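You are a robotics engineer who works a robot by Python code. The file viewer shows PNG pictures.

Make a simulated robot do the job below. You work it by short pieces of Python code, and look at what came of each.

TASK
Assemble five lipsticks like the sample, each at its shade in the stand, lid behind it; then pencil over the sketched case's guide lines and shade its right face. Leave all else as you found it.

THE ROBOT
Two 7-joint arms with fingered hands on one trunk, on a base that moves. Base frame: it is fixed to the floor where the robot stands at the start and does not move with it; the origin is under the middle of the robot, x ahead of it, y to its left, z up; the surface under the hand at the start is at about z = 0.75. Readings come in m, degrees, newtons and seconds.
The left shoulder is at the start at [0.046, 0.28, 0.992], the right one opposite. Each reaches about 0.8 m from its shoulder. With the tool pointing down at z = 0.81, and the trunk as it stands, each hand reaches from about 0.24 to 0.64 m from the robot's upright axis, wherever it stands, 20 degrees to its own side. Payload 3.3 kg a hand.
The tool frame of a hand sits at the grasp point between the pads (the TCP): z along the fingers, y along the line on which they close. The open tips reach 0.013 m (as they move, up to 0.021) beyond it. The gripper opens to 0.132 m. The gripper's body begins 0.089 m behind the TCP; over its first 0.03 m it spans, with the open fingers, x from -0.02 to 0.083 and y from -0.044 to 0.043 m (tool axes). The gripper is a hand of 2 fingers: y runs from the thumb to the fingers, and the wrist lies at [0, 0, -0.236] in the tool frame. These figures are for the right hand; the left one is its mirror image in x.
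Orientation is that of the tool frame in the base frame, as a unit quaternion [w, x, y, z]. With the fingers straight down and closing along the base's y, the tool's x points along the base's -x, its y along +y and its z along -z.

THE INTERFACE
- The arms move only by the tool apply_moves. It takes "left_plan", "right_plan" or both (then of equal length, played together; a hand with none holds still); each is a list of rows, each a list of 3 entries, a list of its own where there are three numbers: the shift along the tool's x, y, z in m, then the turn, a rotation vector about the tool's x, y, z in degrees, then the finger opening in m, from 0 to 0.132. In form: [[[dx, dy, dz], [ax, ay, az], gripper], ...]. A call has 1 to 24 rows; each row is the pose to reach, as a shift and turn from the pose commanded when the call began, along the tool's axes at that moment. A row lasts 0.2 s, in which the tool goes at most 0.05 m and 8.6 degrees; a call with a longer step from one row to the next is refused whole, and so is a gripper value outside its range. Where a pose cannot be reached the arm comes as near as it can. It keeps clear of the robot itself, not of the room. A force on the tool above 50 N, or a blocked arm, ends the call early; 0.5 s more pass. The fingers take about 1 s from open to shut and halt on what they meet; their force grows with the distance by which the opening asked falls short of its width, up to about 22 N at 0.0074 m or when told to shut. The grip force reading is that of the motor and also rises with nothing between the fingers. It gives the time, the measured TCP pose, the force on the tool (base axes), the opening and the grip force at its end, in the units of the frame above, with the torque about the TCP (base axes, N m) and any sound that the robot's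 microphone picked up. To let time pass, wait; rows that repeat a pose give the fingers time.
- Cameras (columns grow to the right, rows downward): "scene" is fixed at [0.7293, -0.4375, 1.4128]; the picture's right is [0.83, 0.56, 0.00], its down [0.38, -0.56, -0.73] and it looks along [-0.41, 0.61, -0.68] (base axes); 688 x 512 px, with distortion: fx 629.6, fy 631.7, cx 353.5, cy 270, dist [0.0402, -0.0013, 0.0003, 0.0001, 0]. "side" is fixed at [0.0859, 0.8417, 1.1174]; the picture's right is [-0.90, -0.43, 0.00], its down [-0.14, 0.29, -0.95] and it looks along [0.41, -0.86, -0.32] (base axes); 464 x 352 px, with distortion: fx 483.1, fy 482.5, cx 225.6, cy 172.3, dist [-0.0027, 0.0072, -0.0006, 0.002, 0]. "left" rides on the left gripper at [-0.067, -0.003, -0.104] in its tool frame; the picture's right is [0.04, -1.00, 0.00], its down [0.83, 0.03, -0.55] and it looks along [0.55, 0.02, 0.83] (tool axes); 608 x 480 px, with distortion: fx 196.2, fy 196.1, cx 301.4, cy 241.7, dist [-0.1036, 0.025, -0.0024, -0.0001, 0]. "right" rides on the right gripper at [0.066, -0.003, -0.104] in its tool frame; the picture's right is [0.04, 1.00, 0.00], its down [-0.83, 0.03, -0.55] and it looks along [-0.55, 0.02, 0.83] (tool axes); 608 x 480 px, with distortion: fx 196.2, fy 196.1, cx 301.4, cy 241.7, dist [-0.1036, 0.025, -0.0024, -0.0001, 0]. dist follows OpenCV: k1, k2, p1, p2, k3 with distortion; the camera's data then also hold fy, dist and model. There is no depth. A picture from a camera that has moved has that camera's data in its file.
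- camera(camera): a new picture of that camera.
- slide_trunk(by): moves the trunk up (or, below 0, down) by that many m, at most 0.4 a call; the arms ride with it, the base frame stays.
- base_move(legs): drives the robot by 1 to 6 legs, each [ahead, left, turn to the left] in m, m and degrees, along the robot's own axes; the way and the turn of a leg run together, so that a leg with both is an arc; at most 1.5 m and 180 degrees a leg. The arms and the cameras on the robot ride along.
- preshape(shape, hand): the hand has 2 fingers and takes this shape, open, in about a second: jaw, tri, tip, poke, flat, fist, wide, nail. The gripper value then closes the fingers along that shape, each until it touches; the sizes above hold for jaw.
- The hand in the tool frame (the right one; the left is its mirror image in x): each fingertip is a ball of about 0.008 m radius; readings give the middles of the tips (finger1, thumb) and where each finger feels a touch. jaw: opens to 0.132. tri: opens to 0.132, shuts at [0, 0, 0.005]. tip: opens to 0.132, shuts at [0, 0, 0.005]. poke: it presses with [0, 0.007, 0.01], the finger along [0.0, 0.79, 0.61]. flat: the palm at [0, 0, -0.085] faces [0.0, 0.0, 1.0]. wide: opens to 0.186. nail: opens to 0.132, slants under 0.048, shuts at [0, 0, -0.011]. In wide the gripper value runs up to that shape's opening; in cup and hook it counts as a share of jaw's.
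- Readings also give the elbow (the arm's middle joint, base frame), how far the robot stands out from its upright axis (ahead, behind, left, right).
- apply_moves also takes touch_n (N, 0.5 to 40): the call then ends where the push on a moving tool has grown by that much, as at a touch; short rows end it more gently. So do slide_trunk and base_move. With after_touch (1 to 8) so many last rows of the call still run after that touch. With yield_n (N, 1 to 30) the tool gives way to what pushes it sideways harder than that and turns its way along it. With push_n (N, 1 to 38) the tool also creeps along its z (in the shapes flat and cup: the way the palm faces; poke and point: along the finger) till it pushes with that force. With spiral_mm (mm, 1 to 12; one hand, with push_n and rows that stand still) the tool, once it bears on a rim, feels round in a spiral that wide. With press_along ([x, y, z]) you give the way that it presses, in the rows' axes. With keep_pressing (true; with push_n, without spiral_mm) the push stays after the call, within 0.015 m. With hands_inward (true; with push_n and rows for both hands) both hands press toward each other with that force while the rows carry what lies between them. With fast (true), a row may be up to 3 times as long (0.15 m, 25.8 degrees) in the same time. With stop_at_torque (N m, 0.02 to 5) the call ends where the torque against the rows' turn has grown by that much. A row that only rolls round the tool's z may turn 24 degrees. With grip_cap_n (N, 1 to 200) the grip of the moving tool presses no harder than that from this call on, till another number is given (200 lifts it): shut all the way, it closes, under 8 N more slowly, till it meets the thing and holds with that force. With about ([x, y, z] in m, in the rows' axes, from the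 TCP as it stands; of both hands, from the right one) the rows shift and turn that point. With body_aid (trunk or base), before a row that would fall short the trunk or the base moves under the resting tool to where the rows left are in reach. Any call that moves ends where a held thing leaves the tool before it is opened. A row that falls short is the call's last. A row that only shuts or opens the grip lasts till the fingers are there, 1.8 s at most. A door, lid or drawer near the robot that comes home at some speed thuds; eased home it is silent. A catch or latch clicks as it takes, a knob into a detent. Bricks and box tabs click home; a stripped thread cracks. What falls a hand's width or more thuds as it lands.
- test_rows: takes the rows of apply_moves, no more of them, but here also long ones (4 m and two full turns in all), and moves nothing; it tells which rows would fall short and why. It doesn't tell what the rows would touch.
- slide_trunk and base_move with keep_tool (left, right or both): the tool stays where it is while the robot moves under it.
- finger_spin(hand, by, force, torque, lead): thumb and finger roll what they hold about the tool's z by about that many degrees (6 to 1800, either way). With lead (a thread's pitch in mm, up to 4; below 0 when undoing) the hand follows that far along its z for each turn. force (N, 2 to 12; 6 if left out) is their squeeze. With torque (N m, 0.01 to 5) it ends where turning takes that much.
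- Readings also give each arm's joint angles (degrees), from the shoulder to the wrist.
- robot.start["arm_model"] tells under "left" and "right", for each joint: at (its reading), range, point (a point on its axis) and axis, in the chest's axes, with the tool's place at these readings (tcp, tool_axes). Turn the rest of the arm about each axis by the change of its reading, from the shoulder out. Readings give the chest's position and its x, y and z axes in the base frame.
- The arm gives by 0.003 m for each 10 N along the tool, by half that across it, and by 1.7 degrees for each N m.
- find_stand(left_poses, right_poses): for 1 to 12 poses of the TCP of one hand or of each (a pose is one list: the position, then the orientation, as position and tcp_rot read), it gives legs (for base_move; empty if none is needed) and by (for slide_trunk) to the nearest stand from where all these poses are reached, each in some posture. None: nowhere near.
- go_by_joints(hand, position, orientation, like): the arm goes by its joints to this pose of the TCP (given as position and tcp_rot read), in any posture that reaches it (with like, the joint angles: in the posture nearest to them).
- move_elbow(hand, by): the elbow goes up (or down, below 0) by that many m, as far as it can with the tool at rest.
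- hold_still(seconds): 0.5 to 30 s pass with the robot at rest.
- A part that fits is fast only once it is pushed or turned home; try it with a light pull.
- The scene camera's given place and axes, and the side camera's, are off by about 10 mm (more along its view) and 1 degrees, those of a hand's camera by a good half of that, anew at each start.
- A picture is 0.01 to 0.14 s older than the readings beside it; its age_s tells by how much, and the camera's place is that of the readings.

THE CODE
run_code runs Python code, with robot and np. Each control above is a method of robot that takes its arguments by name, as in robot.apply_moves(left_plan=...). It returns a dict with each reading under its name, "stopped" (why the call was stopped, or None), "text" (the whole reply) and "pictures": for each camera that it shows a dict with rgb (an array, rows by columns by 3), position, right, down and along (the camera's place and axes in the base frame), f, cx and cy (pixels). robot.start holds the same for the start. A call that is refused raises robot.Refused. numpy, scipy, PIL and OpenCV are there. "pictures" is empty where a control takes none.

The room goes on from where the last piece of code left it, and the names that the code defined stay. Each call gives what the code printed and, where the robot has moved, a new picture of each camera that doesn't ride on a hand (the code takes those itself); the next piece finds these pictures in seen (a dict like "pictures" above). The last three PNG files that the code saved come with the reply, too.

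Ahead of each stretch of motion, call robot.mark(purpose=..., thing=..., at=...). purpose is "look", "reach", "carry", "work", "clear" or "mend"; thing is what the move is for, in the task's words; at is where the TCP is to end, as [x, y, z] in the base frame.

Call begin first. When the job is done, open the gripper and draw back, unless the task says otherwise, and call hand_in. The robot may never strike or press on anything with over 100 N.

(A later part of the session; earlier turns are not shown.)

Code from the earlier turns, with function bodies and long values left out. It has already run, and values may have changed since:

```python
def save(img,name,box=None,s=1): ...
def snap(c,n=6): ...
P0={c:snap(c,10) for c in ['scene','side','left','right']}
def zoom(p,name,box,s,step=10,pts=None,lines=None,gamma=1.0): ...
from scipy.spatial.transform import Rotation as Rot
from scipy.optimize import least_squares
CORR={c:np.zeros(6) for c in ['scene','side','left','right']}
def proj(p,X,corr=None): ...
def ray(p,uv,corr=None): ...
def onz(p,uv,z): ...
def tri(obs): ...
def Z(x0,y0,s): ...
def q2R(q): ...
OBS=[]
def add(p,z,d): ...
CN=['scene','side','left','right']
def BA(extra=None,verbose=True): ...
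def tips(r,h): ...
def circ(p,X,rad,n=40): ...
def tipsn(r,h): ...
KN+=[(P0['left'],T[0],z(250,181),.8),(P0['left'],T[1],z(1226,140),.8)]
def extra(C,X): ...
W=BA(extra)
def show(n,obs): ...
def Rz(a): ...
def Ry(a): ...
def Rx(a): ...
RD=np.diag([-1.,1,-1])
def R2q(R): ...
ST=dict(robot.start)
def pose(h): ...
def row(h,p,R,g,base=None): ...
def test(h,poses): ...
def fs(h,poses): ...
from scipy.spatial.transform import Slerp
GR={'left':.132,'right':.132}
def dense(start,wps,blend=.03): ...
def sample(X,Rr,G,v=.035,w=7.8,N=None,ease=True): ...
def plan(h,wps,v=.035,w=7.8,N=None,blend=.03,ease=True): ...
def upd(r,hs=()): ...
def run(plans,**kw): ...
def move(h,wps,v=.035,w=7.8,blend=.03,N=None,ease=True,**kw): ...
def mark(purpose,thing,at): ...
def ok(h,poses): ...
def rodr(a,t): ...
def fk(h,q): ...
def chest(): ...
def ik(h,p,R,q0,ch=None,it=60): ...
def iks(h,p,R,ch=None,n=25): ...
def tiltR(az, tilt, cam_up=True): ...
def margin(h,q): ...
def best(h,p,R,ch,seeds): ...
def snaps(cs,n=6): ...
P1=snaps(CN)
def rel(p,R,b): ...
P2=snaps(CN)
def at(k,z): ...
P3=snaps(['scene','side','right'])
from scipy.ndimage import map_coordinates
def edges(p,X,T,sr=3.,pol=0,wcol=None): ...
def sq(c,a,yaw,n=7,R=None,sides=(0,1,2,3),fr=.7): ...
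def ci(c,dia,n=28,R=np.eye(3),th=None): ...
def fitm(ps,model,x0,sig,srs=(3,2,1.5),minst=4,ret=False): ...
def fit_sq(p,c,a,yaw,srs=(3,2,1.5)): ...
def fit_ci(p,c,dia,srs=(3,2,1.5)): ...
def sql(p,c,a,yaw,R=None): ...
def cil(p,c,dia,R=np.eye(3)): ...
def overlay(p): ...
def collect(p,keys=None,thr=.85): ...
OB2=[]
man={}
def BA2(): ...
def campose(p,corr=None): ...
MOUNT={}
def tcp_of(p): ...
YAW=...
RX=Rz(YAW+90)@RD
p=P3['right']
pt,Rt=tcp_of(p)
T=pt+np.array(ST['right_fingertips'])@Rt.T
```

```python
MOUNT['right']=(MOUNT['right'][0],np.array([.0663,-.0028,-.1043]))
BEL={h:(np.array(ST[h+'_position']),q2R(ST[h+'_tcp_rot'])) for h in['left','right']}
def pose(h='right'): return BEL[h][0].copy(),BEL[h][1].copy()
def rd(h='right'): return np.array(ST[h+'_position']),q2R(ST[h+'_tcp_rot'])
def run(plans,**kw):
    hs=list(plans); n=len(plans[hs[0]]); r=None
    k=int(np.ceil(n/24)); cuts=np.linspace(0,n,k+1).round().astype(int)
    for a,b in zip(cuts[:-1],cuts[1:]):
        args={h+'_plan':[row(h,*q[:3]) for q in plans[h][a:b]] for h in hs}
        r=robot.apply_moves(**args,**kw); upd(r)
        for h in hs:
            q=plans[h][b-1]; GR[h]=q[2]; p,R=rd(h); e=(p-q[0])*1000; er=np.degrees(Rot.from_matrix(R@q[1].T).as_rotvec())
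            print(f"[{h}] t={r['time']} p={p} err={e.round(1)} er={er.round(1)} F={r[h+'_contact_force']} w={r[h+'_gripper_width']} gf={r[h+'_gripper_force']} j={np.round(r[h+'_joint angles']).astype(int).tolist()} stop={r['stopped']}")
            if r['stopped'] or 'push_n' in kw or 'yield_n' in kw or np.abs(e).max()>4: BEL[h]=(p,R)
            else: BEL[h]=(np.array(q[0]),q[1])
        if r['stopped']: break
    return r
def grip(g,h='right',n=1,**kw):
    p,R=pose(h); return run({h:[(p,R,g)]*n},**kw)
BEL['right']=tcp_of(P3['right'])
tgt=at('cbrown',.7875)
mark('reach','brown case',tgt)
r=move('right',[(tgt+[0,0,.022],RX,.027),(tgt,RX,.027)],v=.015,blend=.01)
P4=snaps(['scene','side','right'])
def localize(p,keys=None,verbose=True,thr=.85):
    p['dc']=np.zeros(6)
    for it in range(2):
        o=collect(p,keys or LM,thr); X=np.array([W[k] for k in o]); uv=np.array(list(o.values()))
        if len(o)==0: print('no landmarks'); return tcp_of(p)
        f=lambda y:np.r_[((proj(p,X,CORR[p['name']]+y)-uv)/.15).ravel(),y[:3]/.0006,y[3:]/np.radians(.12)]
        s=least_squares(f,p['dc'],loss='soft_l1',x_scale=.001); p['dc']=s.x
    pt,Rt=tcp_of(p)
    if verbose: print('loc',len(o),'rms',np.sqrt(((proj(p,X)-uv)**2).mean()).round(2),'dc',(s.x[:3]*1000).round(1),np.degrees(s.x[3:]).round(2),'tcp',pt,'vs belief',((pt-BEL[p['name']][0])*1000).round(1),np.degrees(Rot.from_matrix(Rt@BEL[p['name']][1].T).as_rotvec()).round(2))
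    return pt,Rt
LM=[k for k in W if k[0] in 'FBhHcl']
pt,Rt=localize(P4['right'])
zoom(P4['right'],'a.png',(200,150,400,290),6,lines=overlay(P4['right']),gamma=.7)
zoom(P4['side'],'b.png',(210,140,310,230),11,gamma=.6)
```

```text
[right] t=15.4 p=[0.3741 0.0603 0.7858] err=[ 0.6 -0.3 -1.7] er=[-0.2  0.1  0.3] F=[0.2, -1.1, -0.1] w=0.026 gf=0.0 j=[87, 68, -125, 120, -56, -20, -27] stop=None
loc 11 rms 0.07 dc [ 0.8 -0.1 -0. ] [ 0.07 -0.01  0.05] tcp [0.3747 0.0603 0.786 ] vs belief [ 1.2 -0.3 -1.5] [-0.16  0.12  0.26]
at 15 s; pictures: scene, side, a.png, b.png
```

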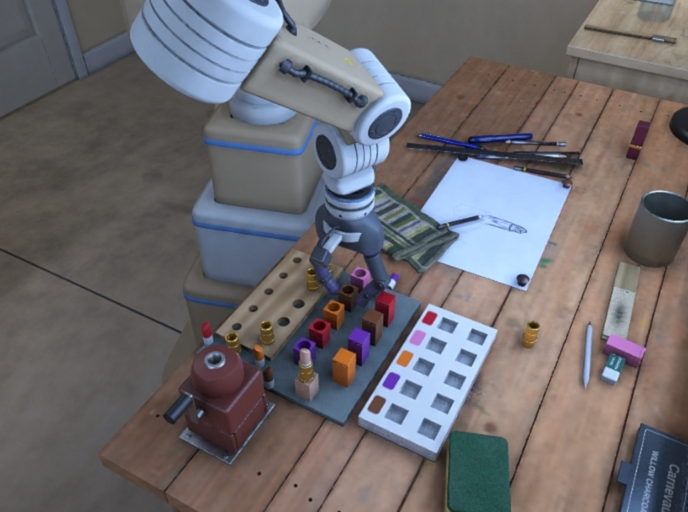

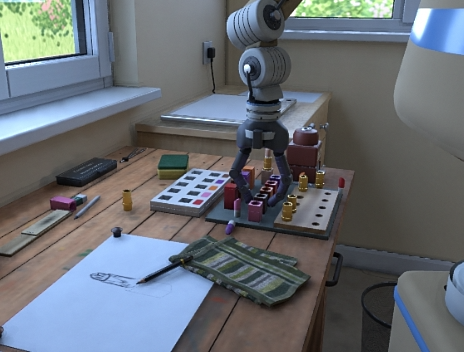

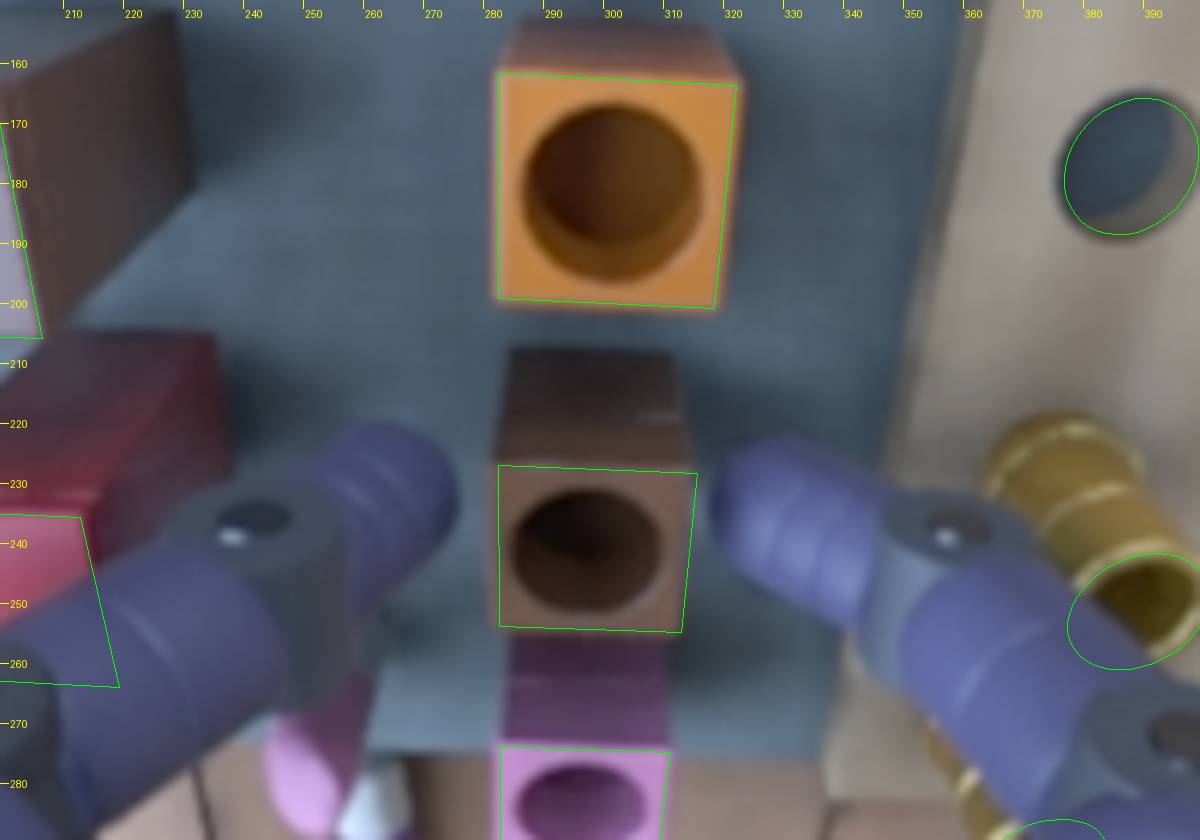

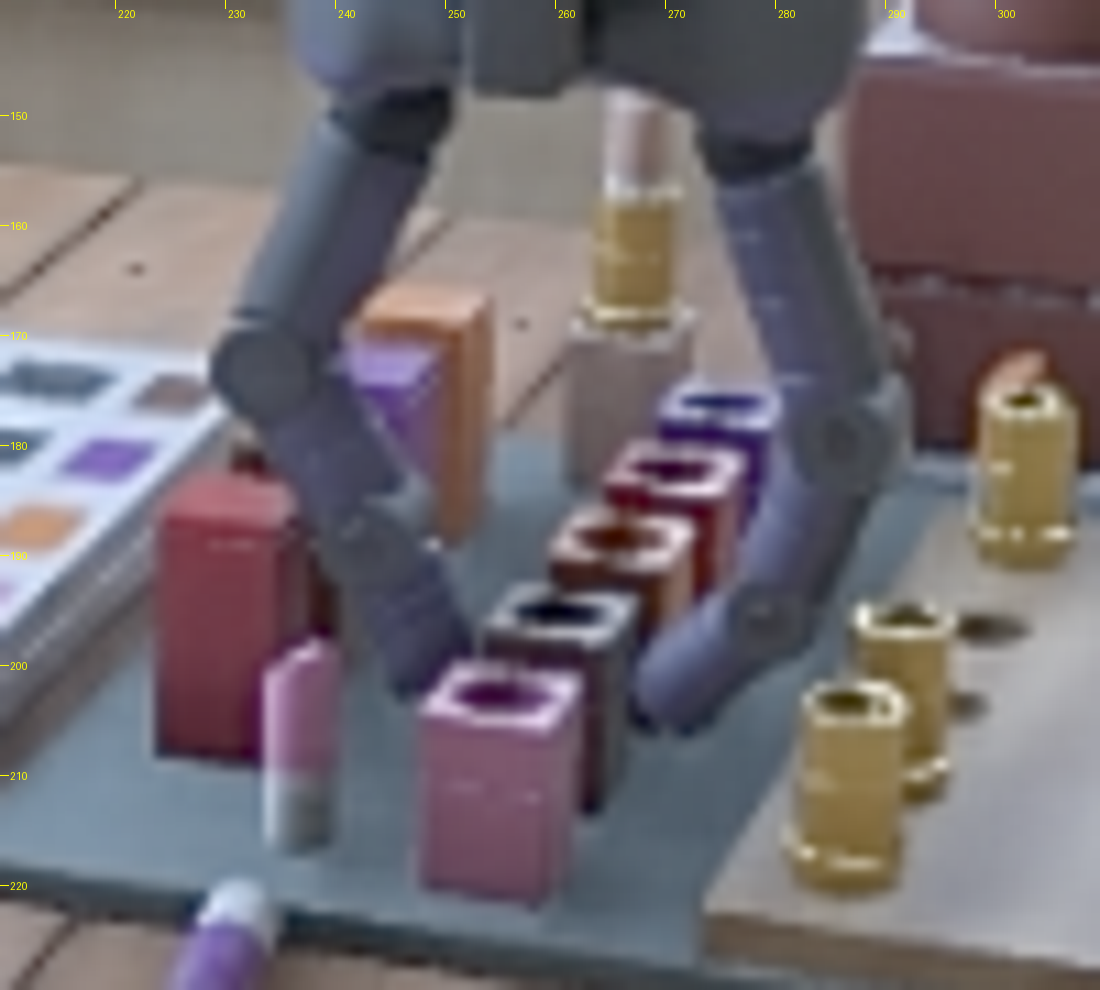

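```python
BEL['right']=(pt,Rt)
g=at('cbrown',.7865)
r=run({'right':[(g,RX,.026),(g,RX,0.)]},grip_cap_n=7)
print(r['text'])
P5=snaps(['right'])
pt,Rt=localize(P5['right'],[k for k in LM if k!='cbrown'])
print(fit_sq(P5['right'],W['cbrown'],.021,YAW),fit_ci(P5['right'],W['cbrown'],.016),W['cbrown'])
zoom(P5['right'],'a.png',(230,180,370,280),8,lines=overlay(P5['right']),gamma=.7)
```

```text
[right] t=16.6 p=[0.3731 0.0618 0.7867] err=[-0.4  1.2  0.2] er=[-0.1  0.1 -0.2] F=[-0.4, 0.5, -0.3] w=0.0178 gf=7.1 j=[87, 68, -125, 121, -56, -20, -26] stop=None
time: 16.6
left_position: [0.3039, 0.7046, 1.1713]
left_tcp_rot: [-0.001, -0.202, 0.979, 0.001]
left_contact_force: [-0.6, 0.3, -1.0]
left_ft_torque: [0.0, 0.0, -0.04]
left_gripper_width: 0.1319
left_gripper_force: 0.1
left_shape: jaw
left_fingertips: [[0.0004, 0.0736, 0.005], [0.0007, -0.0749, 0.0053]]
left_joint angles: [141.5, 8.1, -132.0, 71.7, -80.7, 56.5, -131.2]
left_elbow: [0.079, 0.6935, 1.4433]
right_position: [0.3731, 0.0618, 0.7867]
right_tcp_rot: [0.001, 0.744, -0.668, 0.0]
right_contact_force: [-0.4, 0.5, -0.3]
right_ft_torque: [-0.03, 0.02, 0.01]
right_gripper_width: 0.0178
right_gripper_force: 7.1
right_shape: jaw
right_fingertips: [[0.0003, 0.0166, 0.0049], [0.0002, -0.0158, 0.0039]]
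right_touch: [[0.0005, 0.0101, 0.0052], [-0.0001, -0.0103, 0.0052]]
right_joint angles: [87.1, 68.0, -125.1, 120.7, -56.2, -20.0, -25.7]
right_elbow: [0.3465, -0.104, 1.2052]
right joints allow a turn about the tool's z of: [200.0, -150.0]
trunk travel left (down, up): [-0.515, 0.246]
robot x, y, heading: [-0.0065, 0.3318, 23.0]
stands out: [0.524, 0.296, 0.373, 0.615]
chest position: [0.0014, 0.3338, 1.2297]
chest axes: [[0.9182, 0.3957, -0.0205], [-0.3957, 0.9184, 0.0013], [0.0194, 0.0069, 0.9998]]
loc 13 rms 0.08 dc [-0.8  0.4  0.5] [-0.07  0.07 -0.02] tcp [0.3735 0.0613 0.7867] vs belief [0.  0.6 0.2] [-0.09  0.15 -0.26]
(array([0.3726, 0.0608, 0.7887]), np.float64(0.02160518654271673), np.float64(7.511464047752251), np.float64(0.8571428571428571)) (array([0.3728, 0.061 , 0.7887]), np.float64(0.016300655263538848), np.float64(1.0)) [0.3735 0.0606 0.7887]
at 17 s; pictures: scene, side, a.png
```

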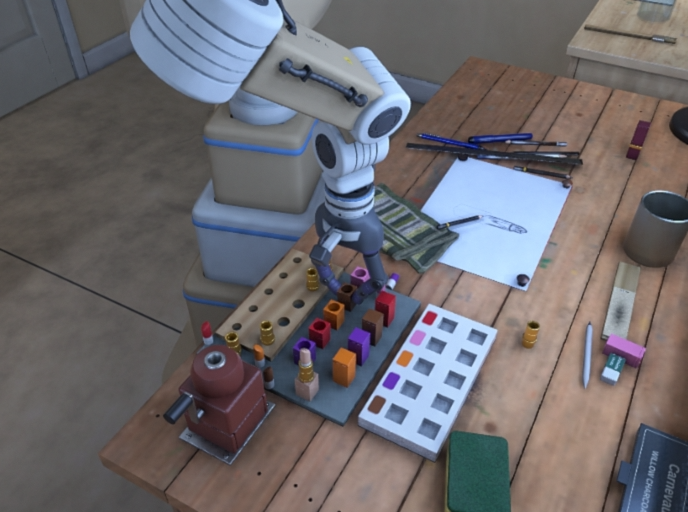

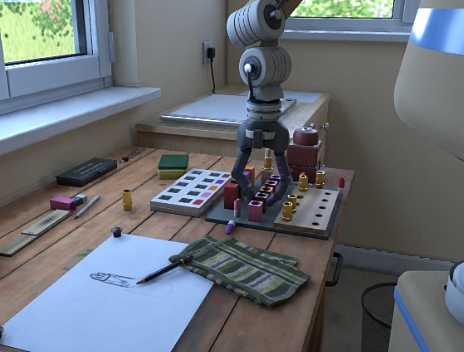

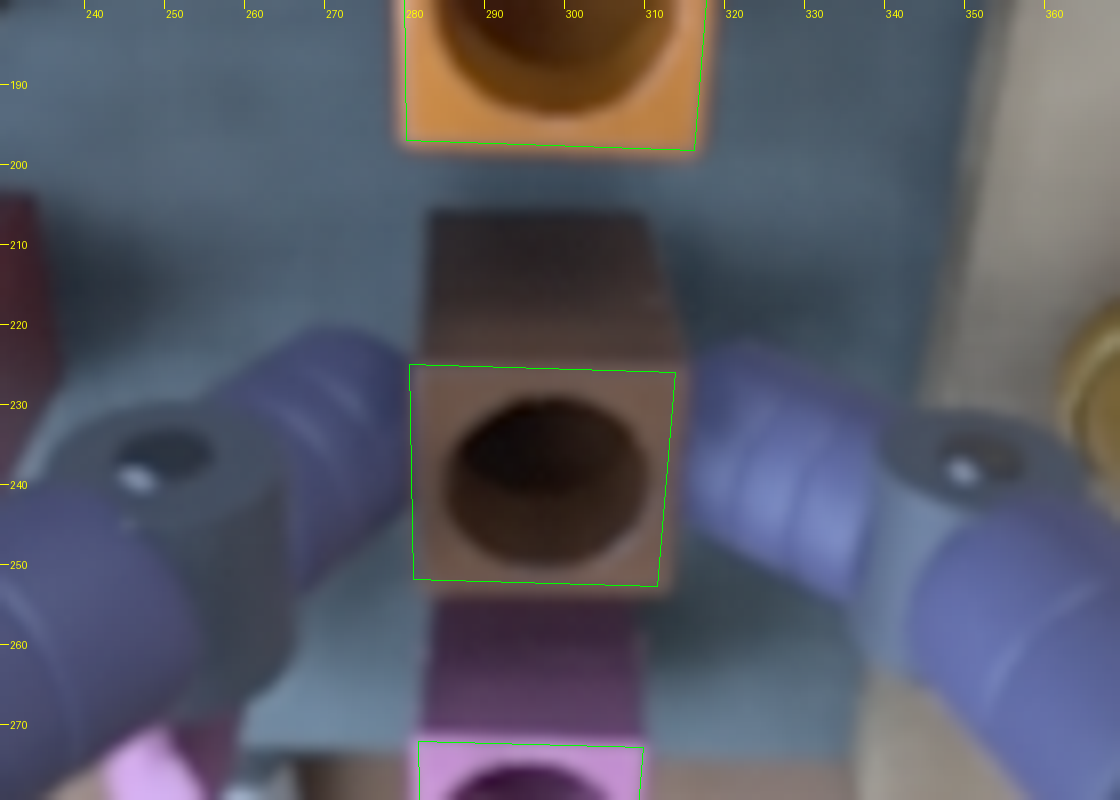

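```python
MOUNT['right']=(MOUNT['right'][0],np.array([.0663,-.0035,-.1043]))
BEL['right']=tcp_of(P5['right'])
ZT=.7557; ZS=.7684
def boxmodel(c,R,a,hgt,bore=None):
    # c = centre of top face; returns edges seen from the camera side (-v)
    X,T=sq(c,a,0,R=R,n=7,fr=.75); X=list(X);T=list(T)
    for s in(-1,1):
        for f in np.linspace(.25,.92,9): X.append(c+R@np.array([s*a/2,-a/2,-f*hgt])); T.append(R[:,2])
    for s in np.linspace(-.75,.75,9): X.append(c+R@np.array([s*a/2,-a/2,-hgt])); T.append(R[:,0])
    if bore:
        A,B=ci(c,bore,R=R); X+=list(A); T+=list(B)
    return np.array(X),np.array(T)
def boxlines(p,c,R,a,hgt):
    L=[sql(p,c,a,0,R),sql(p,c-R[:,2]*hgt,a,0,R)]
    for k in range(4):
        q=c+R@Rz(90*k)@np.array([a/2,a/2,0]); L.append(proj(p,np.array([q,q-R[:,2]*hgt])))
    return L
def fit_box(p,c0,R0,a,hgt,bore=None,piv=.007,sig=(.001,.001,.0005,3,2,2)):
    def un(x):
        R=R0@Rot.from_rotvec(np.radians(x[3:6])).as_matrix(); return c0+R0@x[:3]-R0[:,2]*piv+R[:,2]*piv,R
    x,g=fitm([p],lambda x,p:boxmodel(*un(x),a+x[6],hgt,bore),np.zeros(7),list(sig)+[.0003],srs=(3,2,1.5))
    c,R=un(x); return c,R,x,g
HELD={}
def hold(c,R,h='right'):
    p,Rt=pose(h); HELD['c']=Rt.T@(c-p); HELD['R']=Rt.T@R
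def held(pt,Rt): return pt+Rt@HELD['c'],Rt@HELD['R']
hold(np.array([.3728,.061,.7887]),Rz(YAW))
p0,_=pose()
hov=W['Fbrown']+[0,0,.005+.033]-RX@HELD['c']
mark('carry','brown case',hov-[0,0,.017])
r=move('right',[(p0+[0,0,.068],RX,0,.025),(np.r_[hov[:2],p0[2]+.068],RX,0,.035),(hov,RX,0)],v=.035)
P6=snaps(['right','side','scene'])
LM.remove('cbrown')
pt,Rt=localize(P6['right'],[k for k in LM if k!='Fbrown'])
c,R,x,g=fit_box(P6['right'],*held(pt,Rt),.021,.033,.016)
print(x[:3]*1000,x[3:6],x[6]*1000,g,'bottom-pocket (u,v,z)',Rz(-YAW)@(c-R[:,2]*.033-W['Fbrown'])*1000)
zoom(P6['right'],'a.png',(200,150,400,290),6,lines=overlay(P6['right'])+boxlines(P6['right'],c,R,.021,.033),gamma=.8)
zoom(P6['scene'],'b.png',(350,330,450,430),9,lines=boxlines(P6['scene'],c,R,.021,.033),gamma=.7)
```

```text
[right] t=19.0 p=[ 0.5291 -0.0566  0.8054] err=[0.5 2.  0.9] er=[0.2 0.1 0.3] F=[0.1, -0.1, -0.1] w=0.0178 gf=6.9 j=[90, 66, -124, 72, -57, 10, -64] stop=None
loc 15 rms 0.09 dc [0.5 0.9 0.4] [0.03 0.05 0.  ] tcp [ 0.5285 -0.0577  0.8054] vs belief [-0.   0.8  0.9] [0.12 0.14 0.25]
[ 0.2739 -0.2661  0.6746] [ 1.4116 -2.4393 -0.0963] -0.38780408628574986 0.8313253012048193 bottom-pocket (u,v,z) [1.4636 1.3328 6.6055]
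at 19 s; pictures: scene, side, a.png, b.png
```

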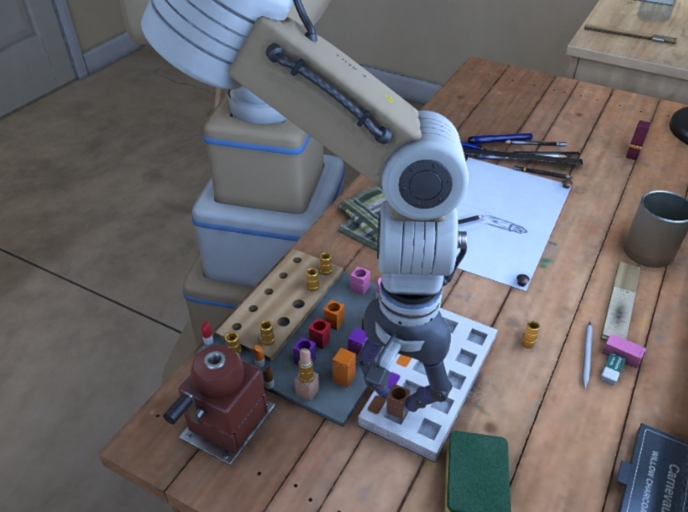

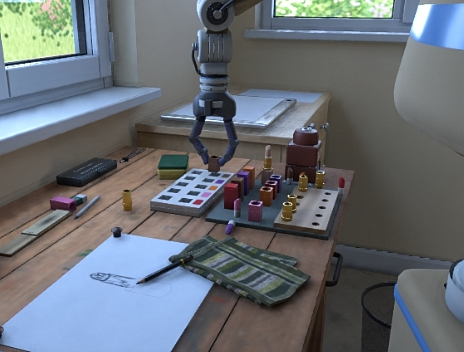

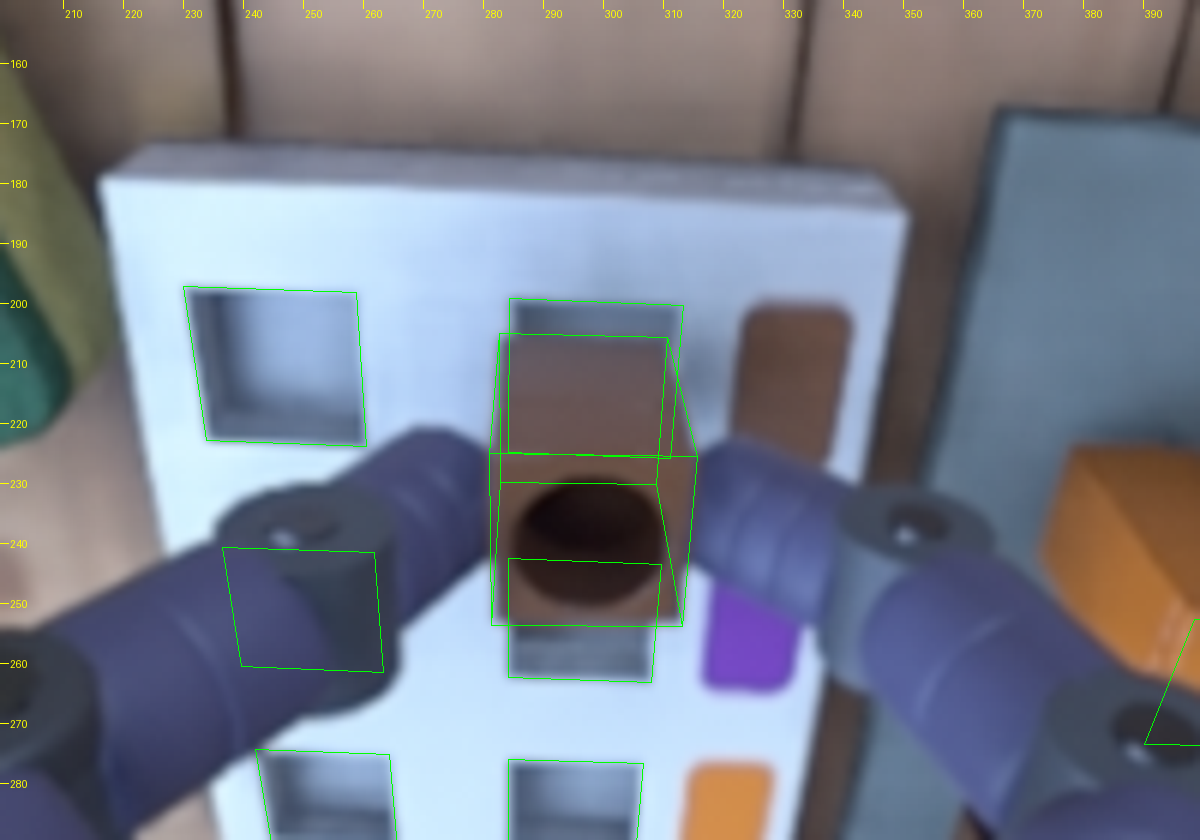

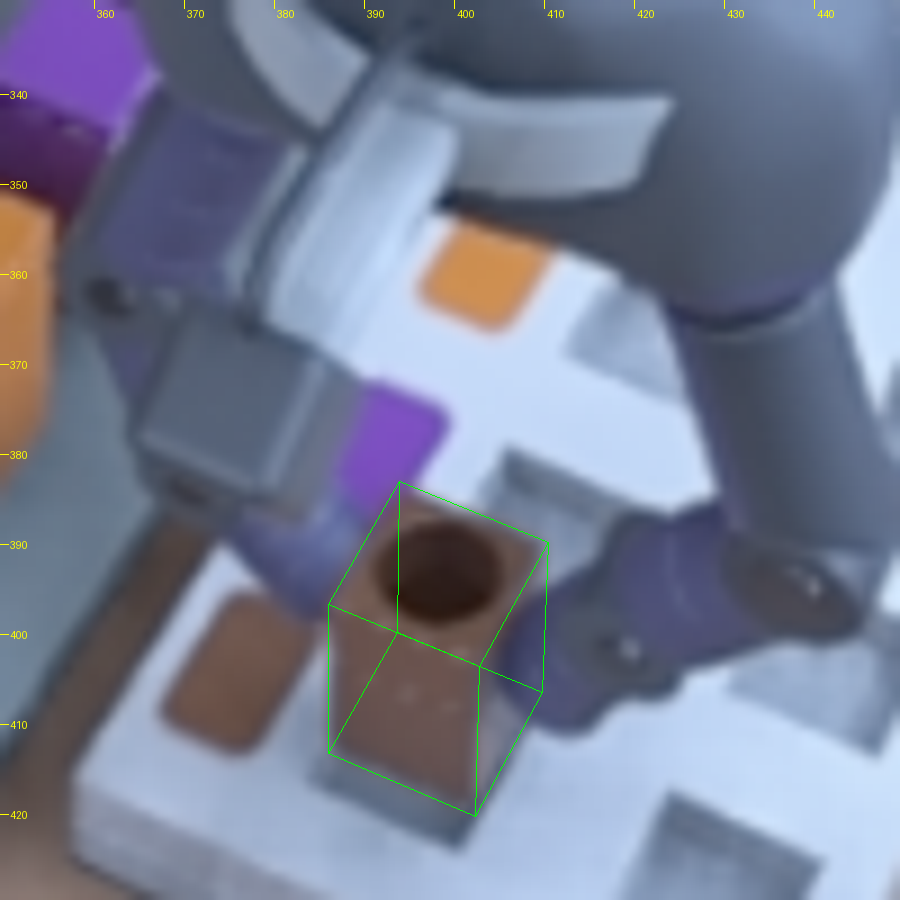

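```python
def handcaps(pt,Rt,w):
    t=w/2+.008
    C=[((0,t,.005),(0,t+.0157,-.005),.009),((0,t+.0157,-.005),(0,t+.028,-.041),.0105),((0,t+.028,-.041),(0,.03,-.09),.012),
       ((0,-t,.006),(0,-t-.011,-.0115),.0095),((0,-t-.011,-.0115),(0,-t-.029,-.044),.011),((0,-t-.029,-.044),(0,-.03,-.09),.012)]
    B=[((.068,-.003,-.11),(.075,-.003,-.12),.018),((.03,0,-.125),(.07,0,-.12),.01),((0,.025,-.115),(0,-.025,-.115),.03),((0,0,-.14),(0,0,-.26),.04)]
    f=lambda L:[(pt+Rt@np.array(a),pt+Rt@np.array(b),r) for a,b,r in L]
    return f(C),f(B)
OCC={'C':[],'B':[]}
def setocc(pt,Rt,w=None): OCC['C'],OCC['B']=handcaps(pt,Rt,ST['right_gripper_width'] if w is None else w)
def vis(p,X,m=.0008):
    R,t=campose(p); ok=np.ones(len(X),bool); D=X-t; L=np.linalg.norm(D,axis=1); D=D/L[:,None]
    for a,b,r in OCC['C']+(OCC['B'] if p['name'] in('scene','side') else []):
        for s in np.linspace(0,1,max(2,int(np.linalg.norm(b-a)/.004))):
            q=a+(b-a)*s-t; l=np.clip(D@q,0,L+.004); ok&=np.linalg.norm(q-D*l[:,None],axis=1)>r+m
    return ok
def fitm(ps,model,x0,sig,srs=(3,2,1.5),minst=4,occ=False):
    x0=np.array(x0,float); sig=np.array(sig,float); x=x0.copy()
    for sr in srs:
        M=[]
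        for p in ps:
            X,T=model(x,p)[:2]; k=1 if p['name'] in('left','right') or len(ps)==1 else .7
            q,n,st=edges(p,X,T,max(1.2,sr*k)); w=np.clip((st-minst)/10,0,1)*k
            if occ: w=w*vis(p,X)
            M.append((p,q,n,w))
        def res(y):
            xx=x0+y*sig; return np.concatenate([((proj(p,model(xx,p)[0])-q)*n).sum(1)*w/.3 for p,q,n,w in M]+[y*1.5])
        s=least_squares(res,(x-x0)/sig,loss='cauchy',f_scale=1.5); x=x0+s.x*sig
    r=s.fun[:-len(x)]*.3; w=np.concatenate([m[3] for m in M]); good=((np.abs(r)<.5)&(w>.3)).sum()/(len(w) if not occ else max(1,(w>0).sum()))
    return x,good
def boxedges(c,R,a,hgt,view,bore=None,bottom=True,zmax=1.):
    X=[];T=[]
    for k in range(4):
        M=R@Rz(90*k); fv=view[k]
        for s in np.linspace(-.75,.75,7):
            X.append(c+M@np.array([a/2,s*a/2,0])); T.append(M[:,1])
            if fv and bottom: X.append(c+M@np.array([a/2,s*a/2,-hgt])); T.append(M[:,1])
        if fv or view[(k+1)%4]:
            for f in np.linspace(.15,.92,9)*zmax: X.append(c+M@np.array([a/2,a/2,-f*hgt])); T.append(R[:,2])
    if bore:
        A,B=ci(c,bore,R=R); X+=list(A); T+=list(B)
    return np.array(X),np.array(T)
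def fit_box(ps,c0,R0,a,hgt,bore=None,piv=.007,sig=(.001,.001,.0007,3,2,2),bottom=True,zmax=1.,srs=(3,2,1.5)):
    views={}
    for p in ps:
        t=campose(p)[1]; views[id(p)]=[(t-c0)@(R0@Rz(90*k))[:,0]>a/2+.01 for k in range(4)]
    def un(x):
        R=R0@Rot.from_rotvec(np.radians(x[3:6])).as_matrix(); return c0+R0@x[:3]-R0[:,2]*piv+R[:,2]*piv,R
    x,g=fitm(ps,lambda x,p:boxedges(*un(x),a+x[6],hgt,views[id(p)],bore,bottom,zmax),np.zeros(7),list(sig)+[.0003],srs=srs,occ=True)
    c,R=un(x); return c,R,x,g
setocc(pt,Rt)
uvz=lambda d:(Rz(-YAW)@d*1000).round(2)
for ps in [[P6['right']],[P6['right'],P6['scene']],[P6['right'],P6['scene'],P6['side']]]:
    c,R,x,g=fit_box(ps,*held(pt,Rt),.021,.033,.016)
    print(x[:3]*1000,x[3:6],x[6]*1000,g,'bottom-pocket',uvz(c-R[:,2]*.033-W['Fbrown']))
c,R,x,g=fit_box([P6['right'],P6['scene']],*held(pt,Rt),.021,.033,.016)
zoom(P6['right'],'a.png',(250,180,350,280),9,lines=overlay(P6['right'])+boxlines(P6['right'],c,R,.021,.033),gamma=.8)
zoom(P6['scene'],'b.png',(370,370,430,430),14,lines=boxlines(P6['scene'],c,R,.021,.033),gamma=.7)
zoom(P6['side'],'c.png',(190,140,240,190),16,lines=boxlines(P6['side'],c,R,.021,.033),gamma=.7)
```

```text
[ 0.2687 -0.2529  0.6301] [ 1.3353 -2.4696 -0.0759] -0.47024162525076335 0.9242424242424242 bottom-pocket [1.47 1.31 6.56]
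[ 0.2822 -0.0647  0.3463] [ 1.4509 -2.6473 -0.3958] -0.39046521800022604 0.9140625 bottom-pocket [1.57 1.55 6.28]
[ 0.3027 -0.5427  1.1387] [ 1.5963 -2.5144 -0.1887] -0.5446202834473889 0.9033816425120773 bottom-pocket [1.53 1.14 7.07]
at 19 s; pictures: a.png, b.png, c.png
```

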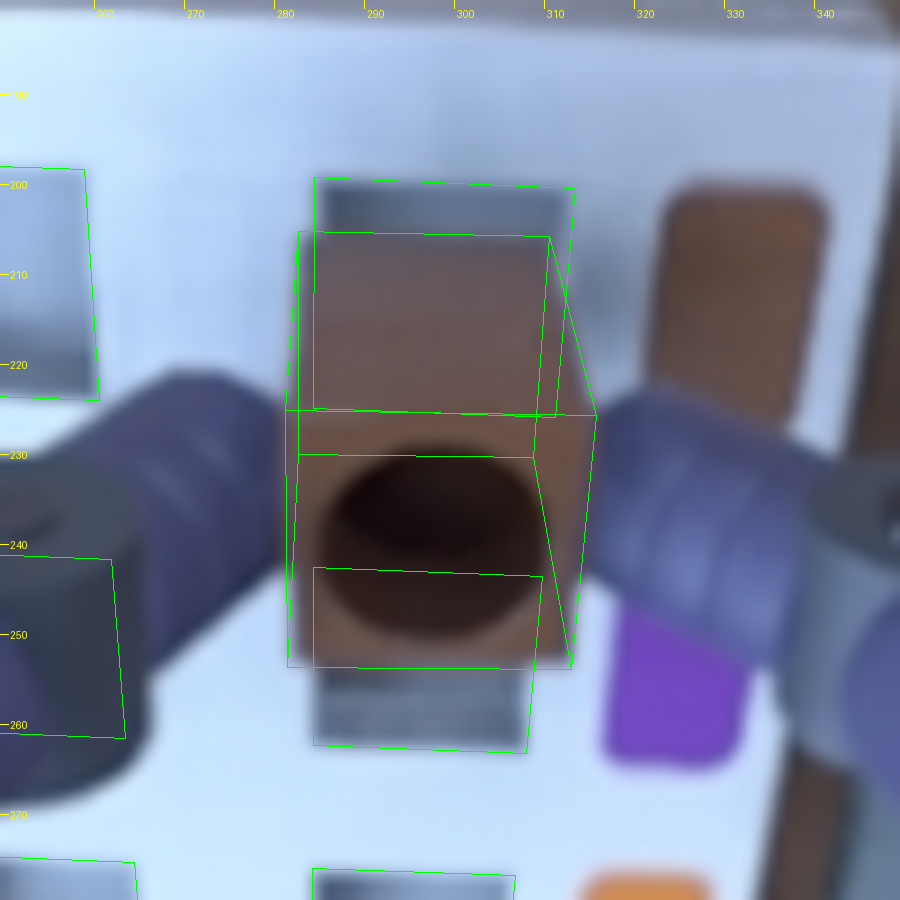

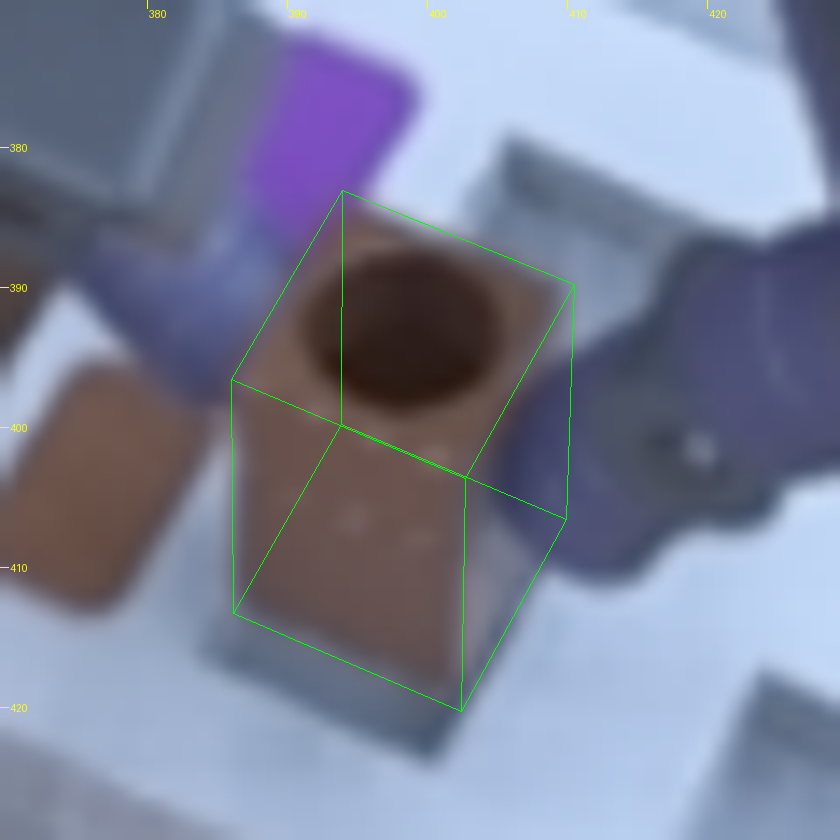

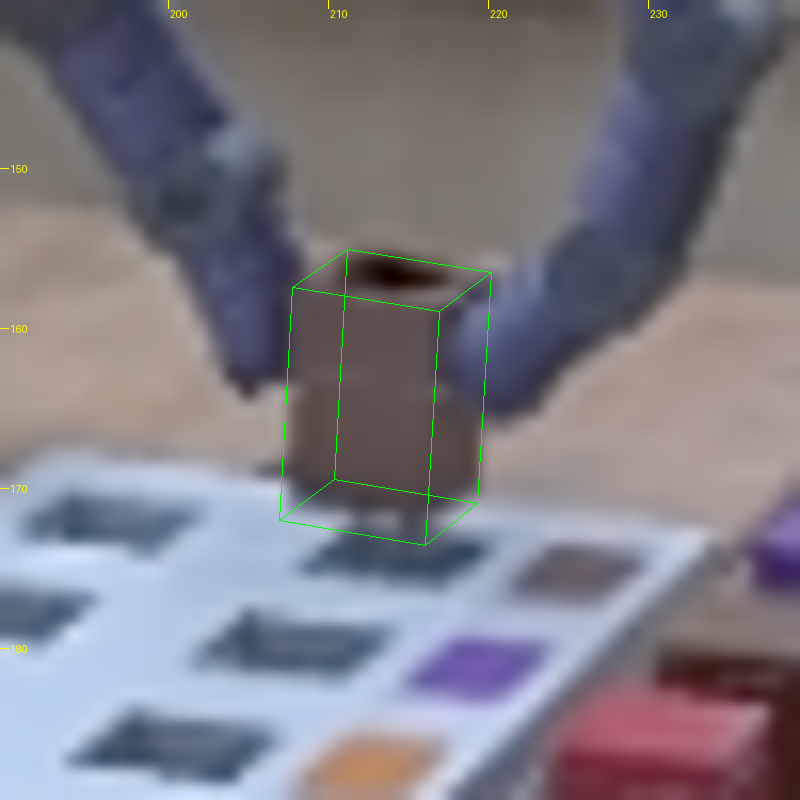

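```python
def fit_h(ps,k,a,h0,bore):
    c0=W[k]; R=Rz(YAW); views={id(p):[(campose(p)[1]-c0)@(R@Rz(90*j))[:,0]>a/2+.01 for j in range(4)] for p in ps}
    return fitm(ps,lambda x,p:boxedges(c0+x[:3],R,x[3],x[4],views[id(p)],bore),[0,0,0,a,h0],[.0005,.0005,.0005,.001,.004])
for k,ps in [('cbrown',[P4['right']]),('cbrown',[P3['right']]),('cpurple',[P3['right']]),('cred',[P0['scene']]),('corange',[P0['scene']]),('cpink',[P0['scene']]),('cpink',[P0['side']])]:
    x,g=fit_h(ps,k,.021,.031,.016); print(k,ps[0]['name'],x*1000,g)
for k,ps in [('lred',[P3['right']]),('lpurple',[P3['right']]),('lorange',[P0['scene']]),('lpurple',[P0['scene']]),('lred',[P0['side']])]:
    x,g=fit_h(ps,k,.0205,.045,None); print(k,ps[0]['name'],x*1000,g)
```

```text
cbrown right [ 0.7615  0.0707  0.1328 20.6301 30.8838] 0.8518518518518519
cbrown right [-0.1894  0.0155 -0.1037 20.6384 30.8636] 0.7901234567901234
cpurple right [-0.2356  0.5051  1.2308 20.7339 31.528 ] 0.7283950617283951
cred scene [-0.0445  0.0205  0.0272 21.0841 30.5768] 0.845360824742268
corange scene [-0.0961 -0.0333  0.0027 20.8405 30.843 ] 0.8556701030927835
cpink scene [-0.0613 -0.1155 -0.0865 20.8005 31.0569] 0.8350515463917526
cpink side [-0.419  -0.0394 -0.1644 20.7939 31.6766] 0.8041237113402062
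lred right [-0.0626  0.1504  0.0482 20.4052 44.7165] 0.8115942028985508
lpurple right [-0.0221 -0.0338 -0.0095 20.376  45.9901] 0.7358490566037735
lorange scene [ 0.1199 -0.104  -0.1248 20.8237 44.3263] 0.8840579710144928
lpurple scene [ 0.1245 -0.1017 -0.1363 20.5658 44.3158] 0.7681159420289855
lred side [-0.0732  0.0712 -0.5352 20.707  44.6844] 0.6811594202898551
at 19 s; pictures: none, as the robot has not moved
```

```python
HC=.031; HL=.0443; AC=.0208; ZT=.7577
c,R,x,g=fit_box([P6['right'],P6['scene']],*held(pt,Rt),AC,HC,.016)
print(x[:3]*1000,x[3:6],x[6]*1000,g,'bottom-pocket',uvz(c-R[:,2]*HC-W['Fbrown']))
BEL['right']=(pt,Rt); hold(c,R)
def for_obj(c,R):
    Rt=R@HELD['R'].T; return c-Rt@HELD['c'],Rt
a1=for_obj(W['Fbrown']+[0,0,HC+.0025],Rz(YAW)); a2=for_obj(W['Fbrown']+[0,0,HC-.014],Rz(YAW))
mark('carry','brown case',a2[0])
pl=[(a1[0],a1[1],0)]+[(a1[0]+(a2[0]-a1[0])*s,a1[1],0) for s in np.linspace(0,1,6)[1:]]
r=run({'right':pl},touch_n=3)
P7=snaps(['right','side','scene'])
pt,Rt=localize(P7['right'],[k for k in LM if k!='Fbrown']); setocc(pt,Rt)
c,R,x,g=fit_box([P7['right'],P7['scene']],*held(pt,Rt),AC,HC,.016,bottom=False,zmax=.6)
print(x[:3]*1000,x[3:6],g,'bottom-pocket',uvz(c-R[:,2]*HC-W['Fbrown']),'top',c)
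zoom(P7['right'],'a.png',(230,170,370,280),8,lines=boxlines(P7['right'],c,R,AC,HC),gamma=.8)
zoom(P7['side'],'c.png',(190,140,240,190),16,gamma=.7)
```

```text
[ 0.2912 -0.4897  0.7744] [-0.0446 -2.3607  0.18  ] -0.30903784877050017 0.943089430894309 bottom-pocket [1.37 0.44 8.69]
[right] t=20.9 p=[ 0.5289 -0.0575  0.7867] err=[0.5 0.6 4. ] er=[ 0.  -0.2 -0.1] F=[0.2, 0.5, 1.2] w=0.0179 gf=6.7 j=[86, 62, -124, 66, -55, 13, -64] stop=stopped in row 6 (right hand): the force on the tool changed by as much as was asked; the commanded pose now lies on the row's line, as far along as the tool got
loc 15 rms 0.08 dc [ 0.2  0.8 -0.2] [ 0.   -0.02 -0.01] tcp [ 0.5283 -0.058   0.7869] vs belief [-0.6 -0.5  0.2] [-0.05  0.11 -0.01]
[-0.1032  0.129   0.0889] [ 0.6475  0.5654 -0.2432] 0.9456521739130435 bottom-pocket [-0.36  0.47 -9.75] top [ 0.5284 -0.0587  0.7897]
at 21 s; pictures: scene, side, a.png, c.png
```

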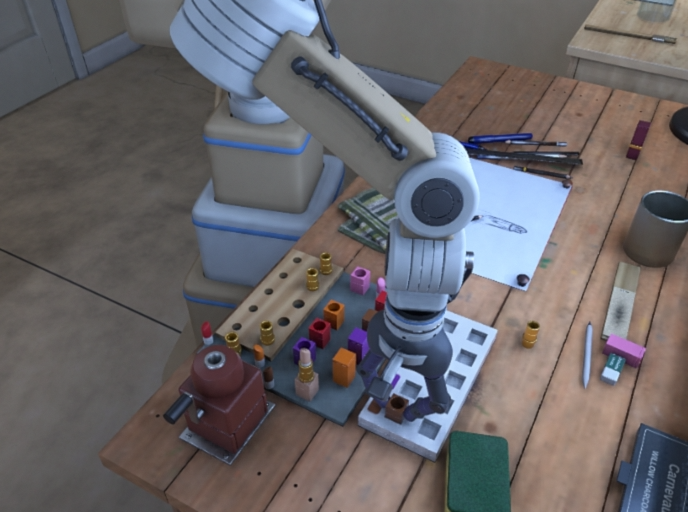

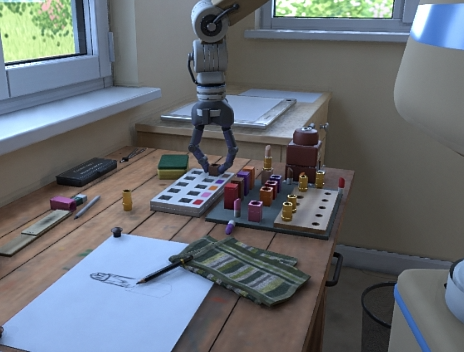

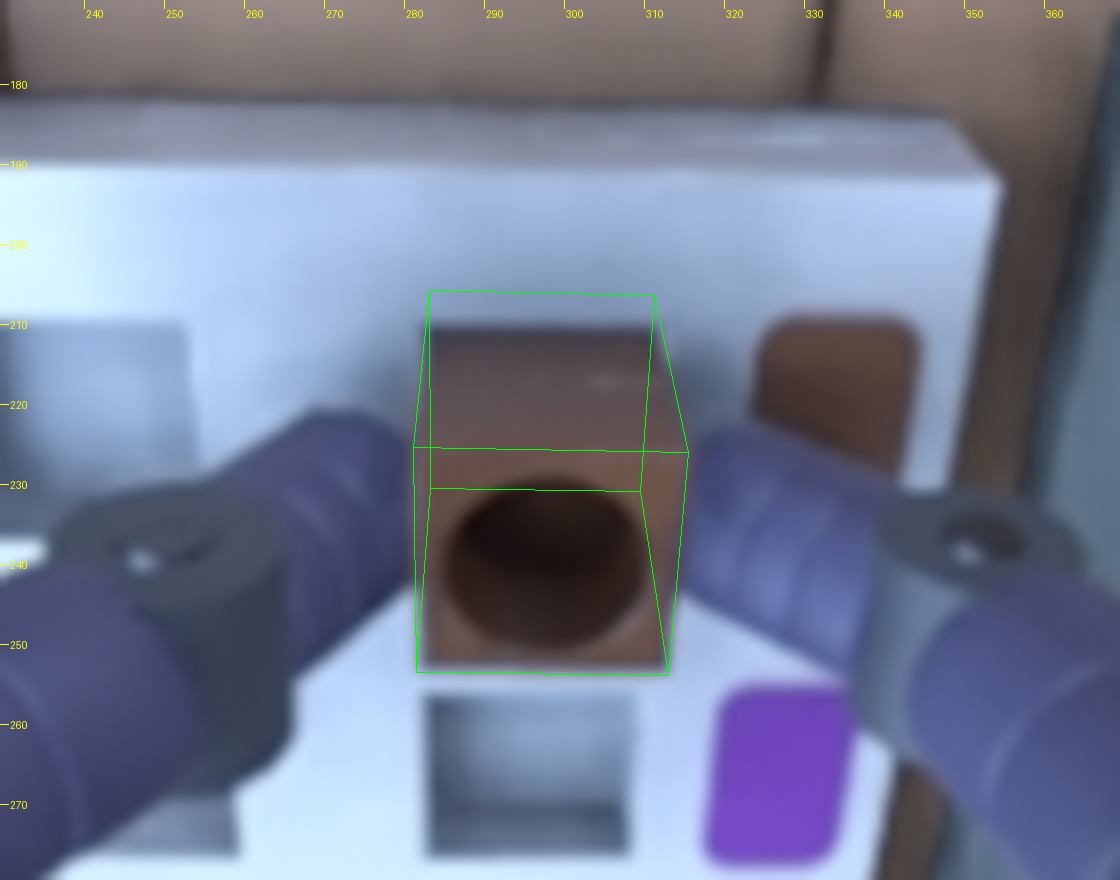

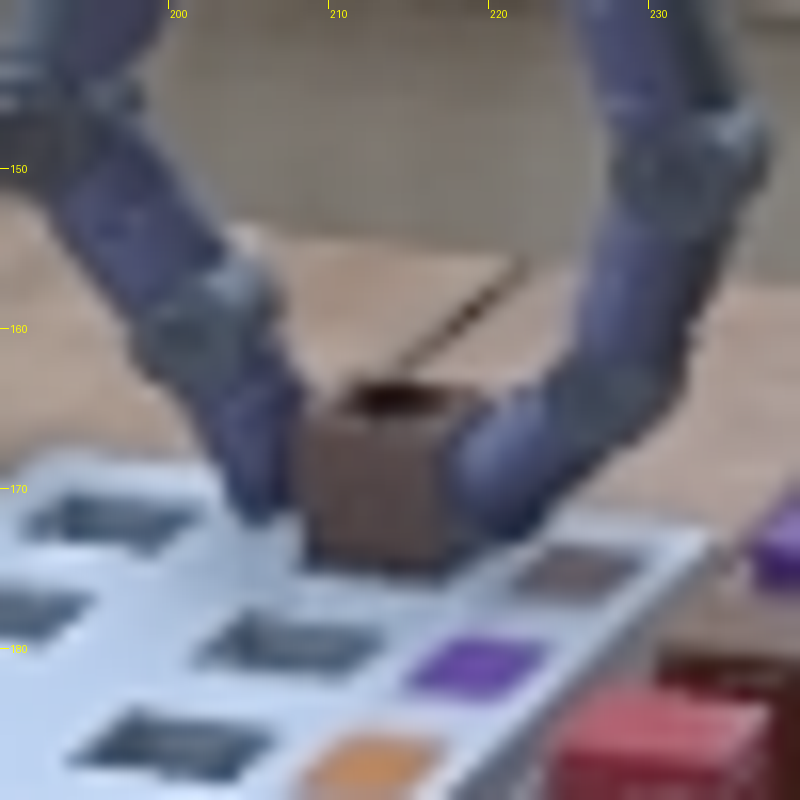

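```python
W['Cbrown']=c.copy()
def look(keys=None,cams=('right','scene'),n=5,verbose=True):
    P=snaps(cams,n); pt,Rt=localize(P['right'],keys,verbose); BEL['right']=(pt,Rt); setocc(pt,Rt); return P
def Rmid(R0,R1,s): return Slerp([0,1],Rot.from_matrix([R0,R1]))(s).as_matrix()
def arc(tgt,R,zc,g,g0=None,up=.02,dn=.03,v=.035,via=None,**kw):
    p0,R0=pose(); g0=g if g0 is None else g0
    w=[(np.r_[p0[:2],max(zc,p0[2]+.001)],R0,g0,up)]+(via or [])+[(np.r_[tgt[:2],max(zc,tgt[2]+.001)],R,g,dn),(tgt,R,g)]
    return move('right',w,v=v,**kw)
def release(thing,g,zc):
    p0,_=pose(); mark('clear',thing,np.r_[p0[:2],zc]); return grip(g)
def reach_hover(thing,gp,R,g,zc=.84,hov=.026,g0=None,**kw):
    mark('reach',thing,gp); return arc(gp+[0,0,hov],R,zc,g,g0=g0,**kw)
def descend_close(gp,R,g,cap=7,v=.012):
    pl=plan('right',[(gp,R,g)],v=v); return run({'right':pl+[(gp,R,g),(gp,R,0.)]},grip_cap_n=cap)
def carry_box(thing,pk,hgt,zc,bore,gap=.005,Rgoal=None):
    Rgoal=Rz(YAW) if Rgoal is None else Rgoal
    hp,hR=for_obj(W[pk]+[0,0,hgt+gap],Rgoal)
    mark('carry',thing,hp-[0,0,gap+.01]); arc(hp,hR,zc,0.,up=.025,dn=.035)
    if pk in LM: LM.remove(pk)
    P=look(); c,R,x,g=fit_box([P['right'],P['scene']],*held(*pose()),AC,hgt,bore)
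    print('in hand',(x[:3]*1000).round(2),x[3:6].round(2),round(g,2),'bottom-pocket',uvz(c-R[:,2]*hgt-W[pk])); hold(c,R)
    zoom(P['right'],'a.png',(230,170,370,280),6,lines=[sql(P['right'],W[pk],.0224,YAW)]+boxlines(P['right'],c,R,AC,hgt),gamma=.8)
    return P,g
def insert_box(pk,hgt,bore):
    a1=for_obj(W[pk]+[0,0,hgt+.0025],Rz(YAW)); a2=for_obj(W[pk]+[0,0,hgt-.0135],Rz(YAW))
    pl=[(a1[0],a1[1],0)]+[(a1[0]+(a2[0]-a1[0])*s,a1[1],0) for s in np.linspace(0,1,6)[1:]]
    r=run({'right':pl},touch_n=3)
    P=look(); c,R,x,g=fit_box([P['right'],P['scene']],*held(*pose()),AC,hgt,bore,bottom=False,zmax=.6)
    d=uvz(c-R[:,2]*hgt-W[pk]); print('seated?',d,x[3:6].round(1),round(g,2))
    zoom(P['right'],'b.png',(230,170,370,280),6,lines=boxlines(P['right'],c,R,AC,hgt),gamma=.8)
    return c,d
release('brown case',.028,.84)
gp=at('corange',.787)
reach_hover('orange case',gp,RX,.028)
P=look()
descend_close(gp,RX,.027); print(ST.get('right_touch'))
LM.remove('corange'); P=look()
c,R,x,g=fit_box([P['right'],P['scene']],W['corange'],Rz(YAW),AC,HC,.016); print(x[:3]*1000,x[3:6],g); hold(c,R)
P,g=carry_box('orange case','Forange',HC,.853,.016)
```

```text
[right] t=22.1 p=[ 0.5286 -0.0572  0.7867] err=[-0.3  0.3  0. ] er=[0. 0. 0.] F=[-0.4, 0.5, 0.5] w=0.0279 gf=0.1 j=[86, 62, -124, 66, -55, 13, -64] stop=None
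[right] t=24.3 p=[0.3773 0.0221 0.8114] err=[-0.3 -0.9 -1.6] er=[-0.4 -0.3 -0. ] F=[-0.1, 0.0, 0.0] w=0.0283 gf=0.1 j=[89, 78, -121, 122, -62, -17, -34] stop=None
loc 17 rms 0.1 dc [-1.3  0.2  0. ] [ 0.15 -0.03  0.01] tcp [0.3772 0.0223 0.8118] vs belief [-0.5 -0.6 -1.2] [-0.37 -0.12  0.  ]
[right] t=26.6 p=[0.3785 0.0237 0.7888] err=[0.9 0.7 1.8] er=[ 0.1  0.2 -0. ] F=[-0.8, 0.4, 0.1] w=0.0195 gf=6.8 j=[84, 76, -122, 118, -56, -18, -36] stop=None
[[-0.0003, 0.0096, 0.0048], [0.0002, -0.0111, 0.0037]]
loc 15 rms 0.08 dc [-0.6  0.  -0.2] [0.1  0.03 0.06] tcp [0.3772 0.0231 0.7879] vs belief [-0.4  0.2  0.9] [ 0.12  0.21 -0.02]
[1.1089 0.1738 0.4826] [ 0.7132  2.0204 -0.4728] 0.9496402877697842
[right] t=29.0 p=[0.5199 0.0224 0.8026] err=[ 1.9  1.7 -0.5] er=[0.1 0.1 0.1] F=[-0.1, 0.5, 0.4] w=0.0187 gf=6.9 j=[88, 63, -117, 85, -59, -1, -51] stop=None
loc 13 rms 0.1 dc [-0.   0.4  0.1] [0.08 0.   0.01] tcp [0.5189 0.0212 0.8031] vs belief [ 0.9  0.5 -0. ] [ 0.02 -0.05  0.08]
in hand [-0.01  0.18 -0.79] [-0.89 -0.85  0.49] 0.89 bottom-pocket [1.34 0.25 4.2 ]
at 29 s; pictures: scene, side, a.png
```

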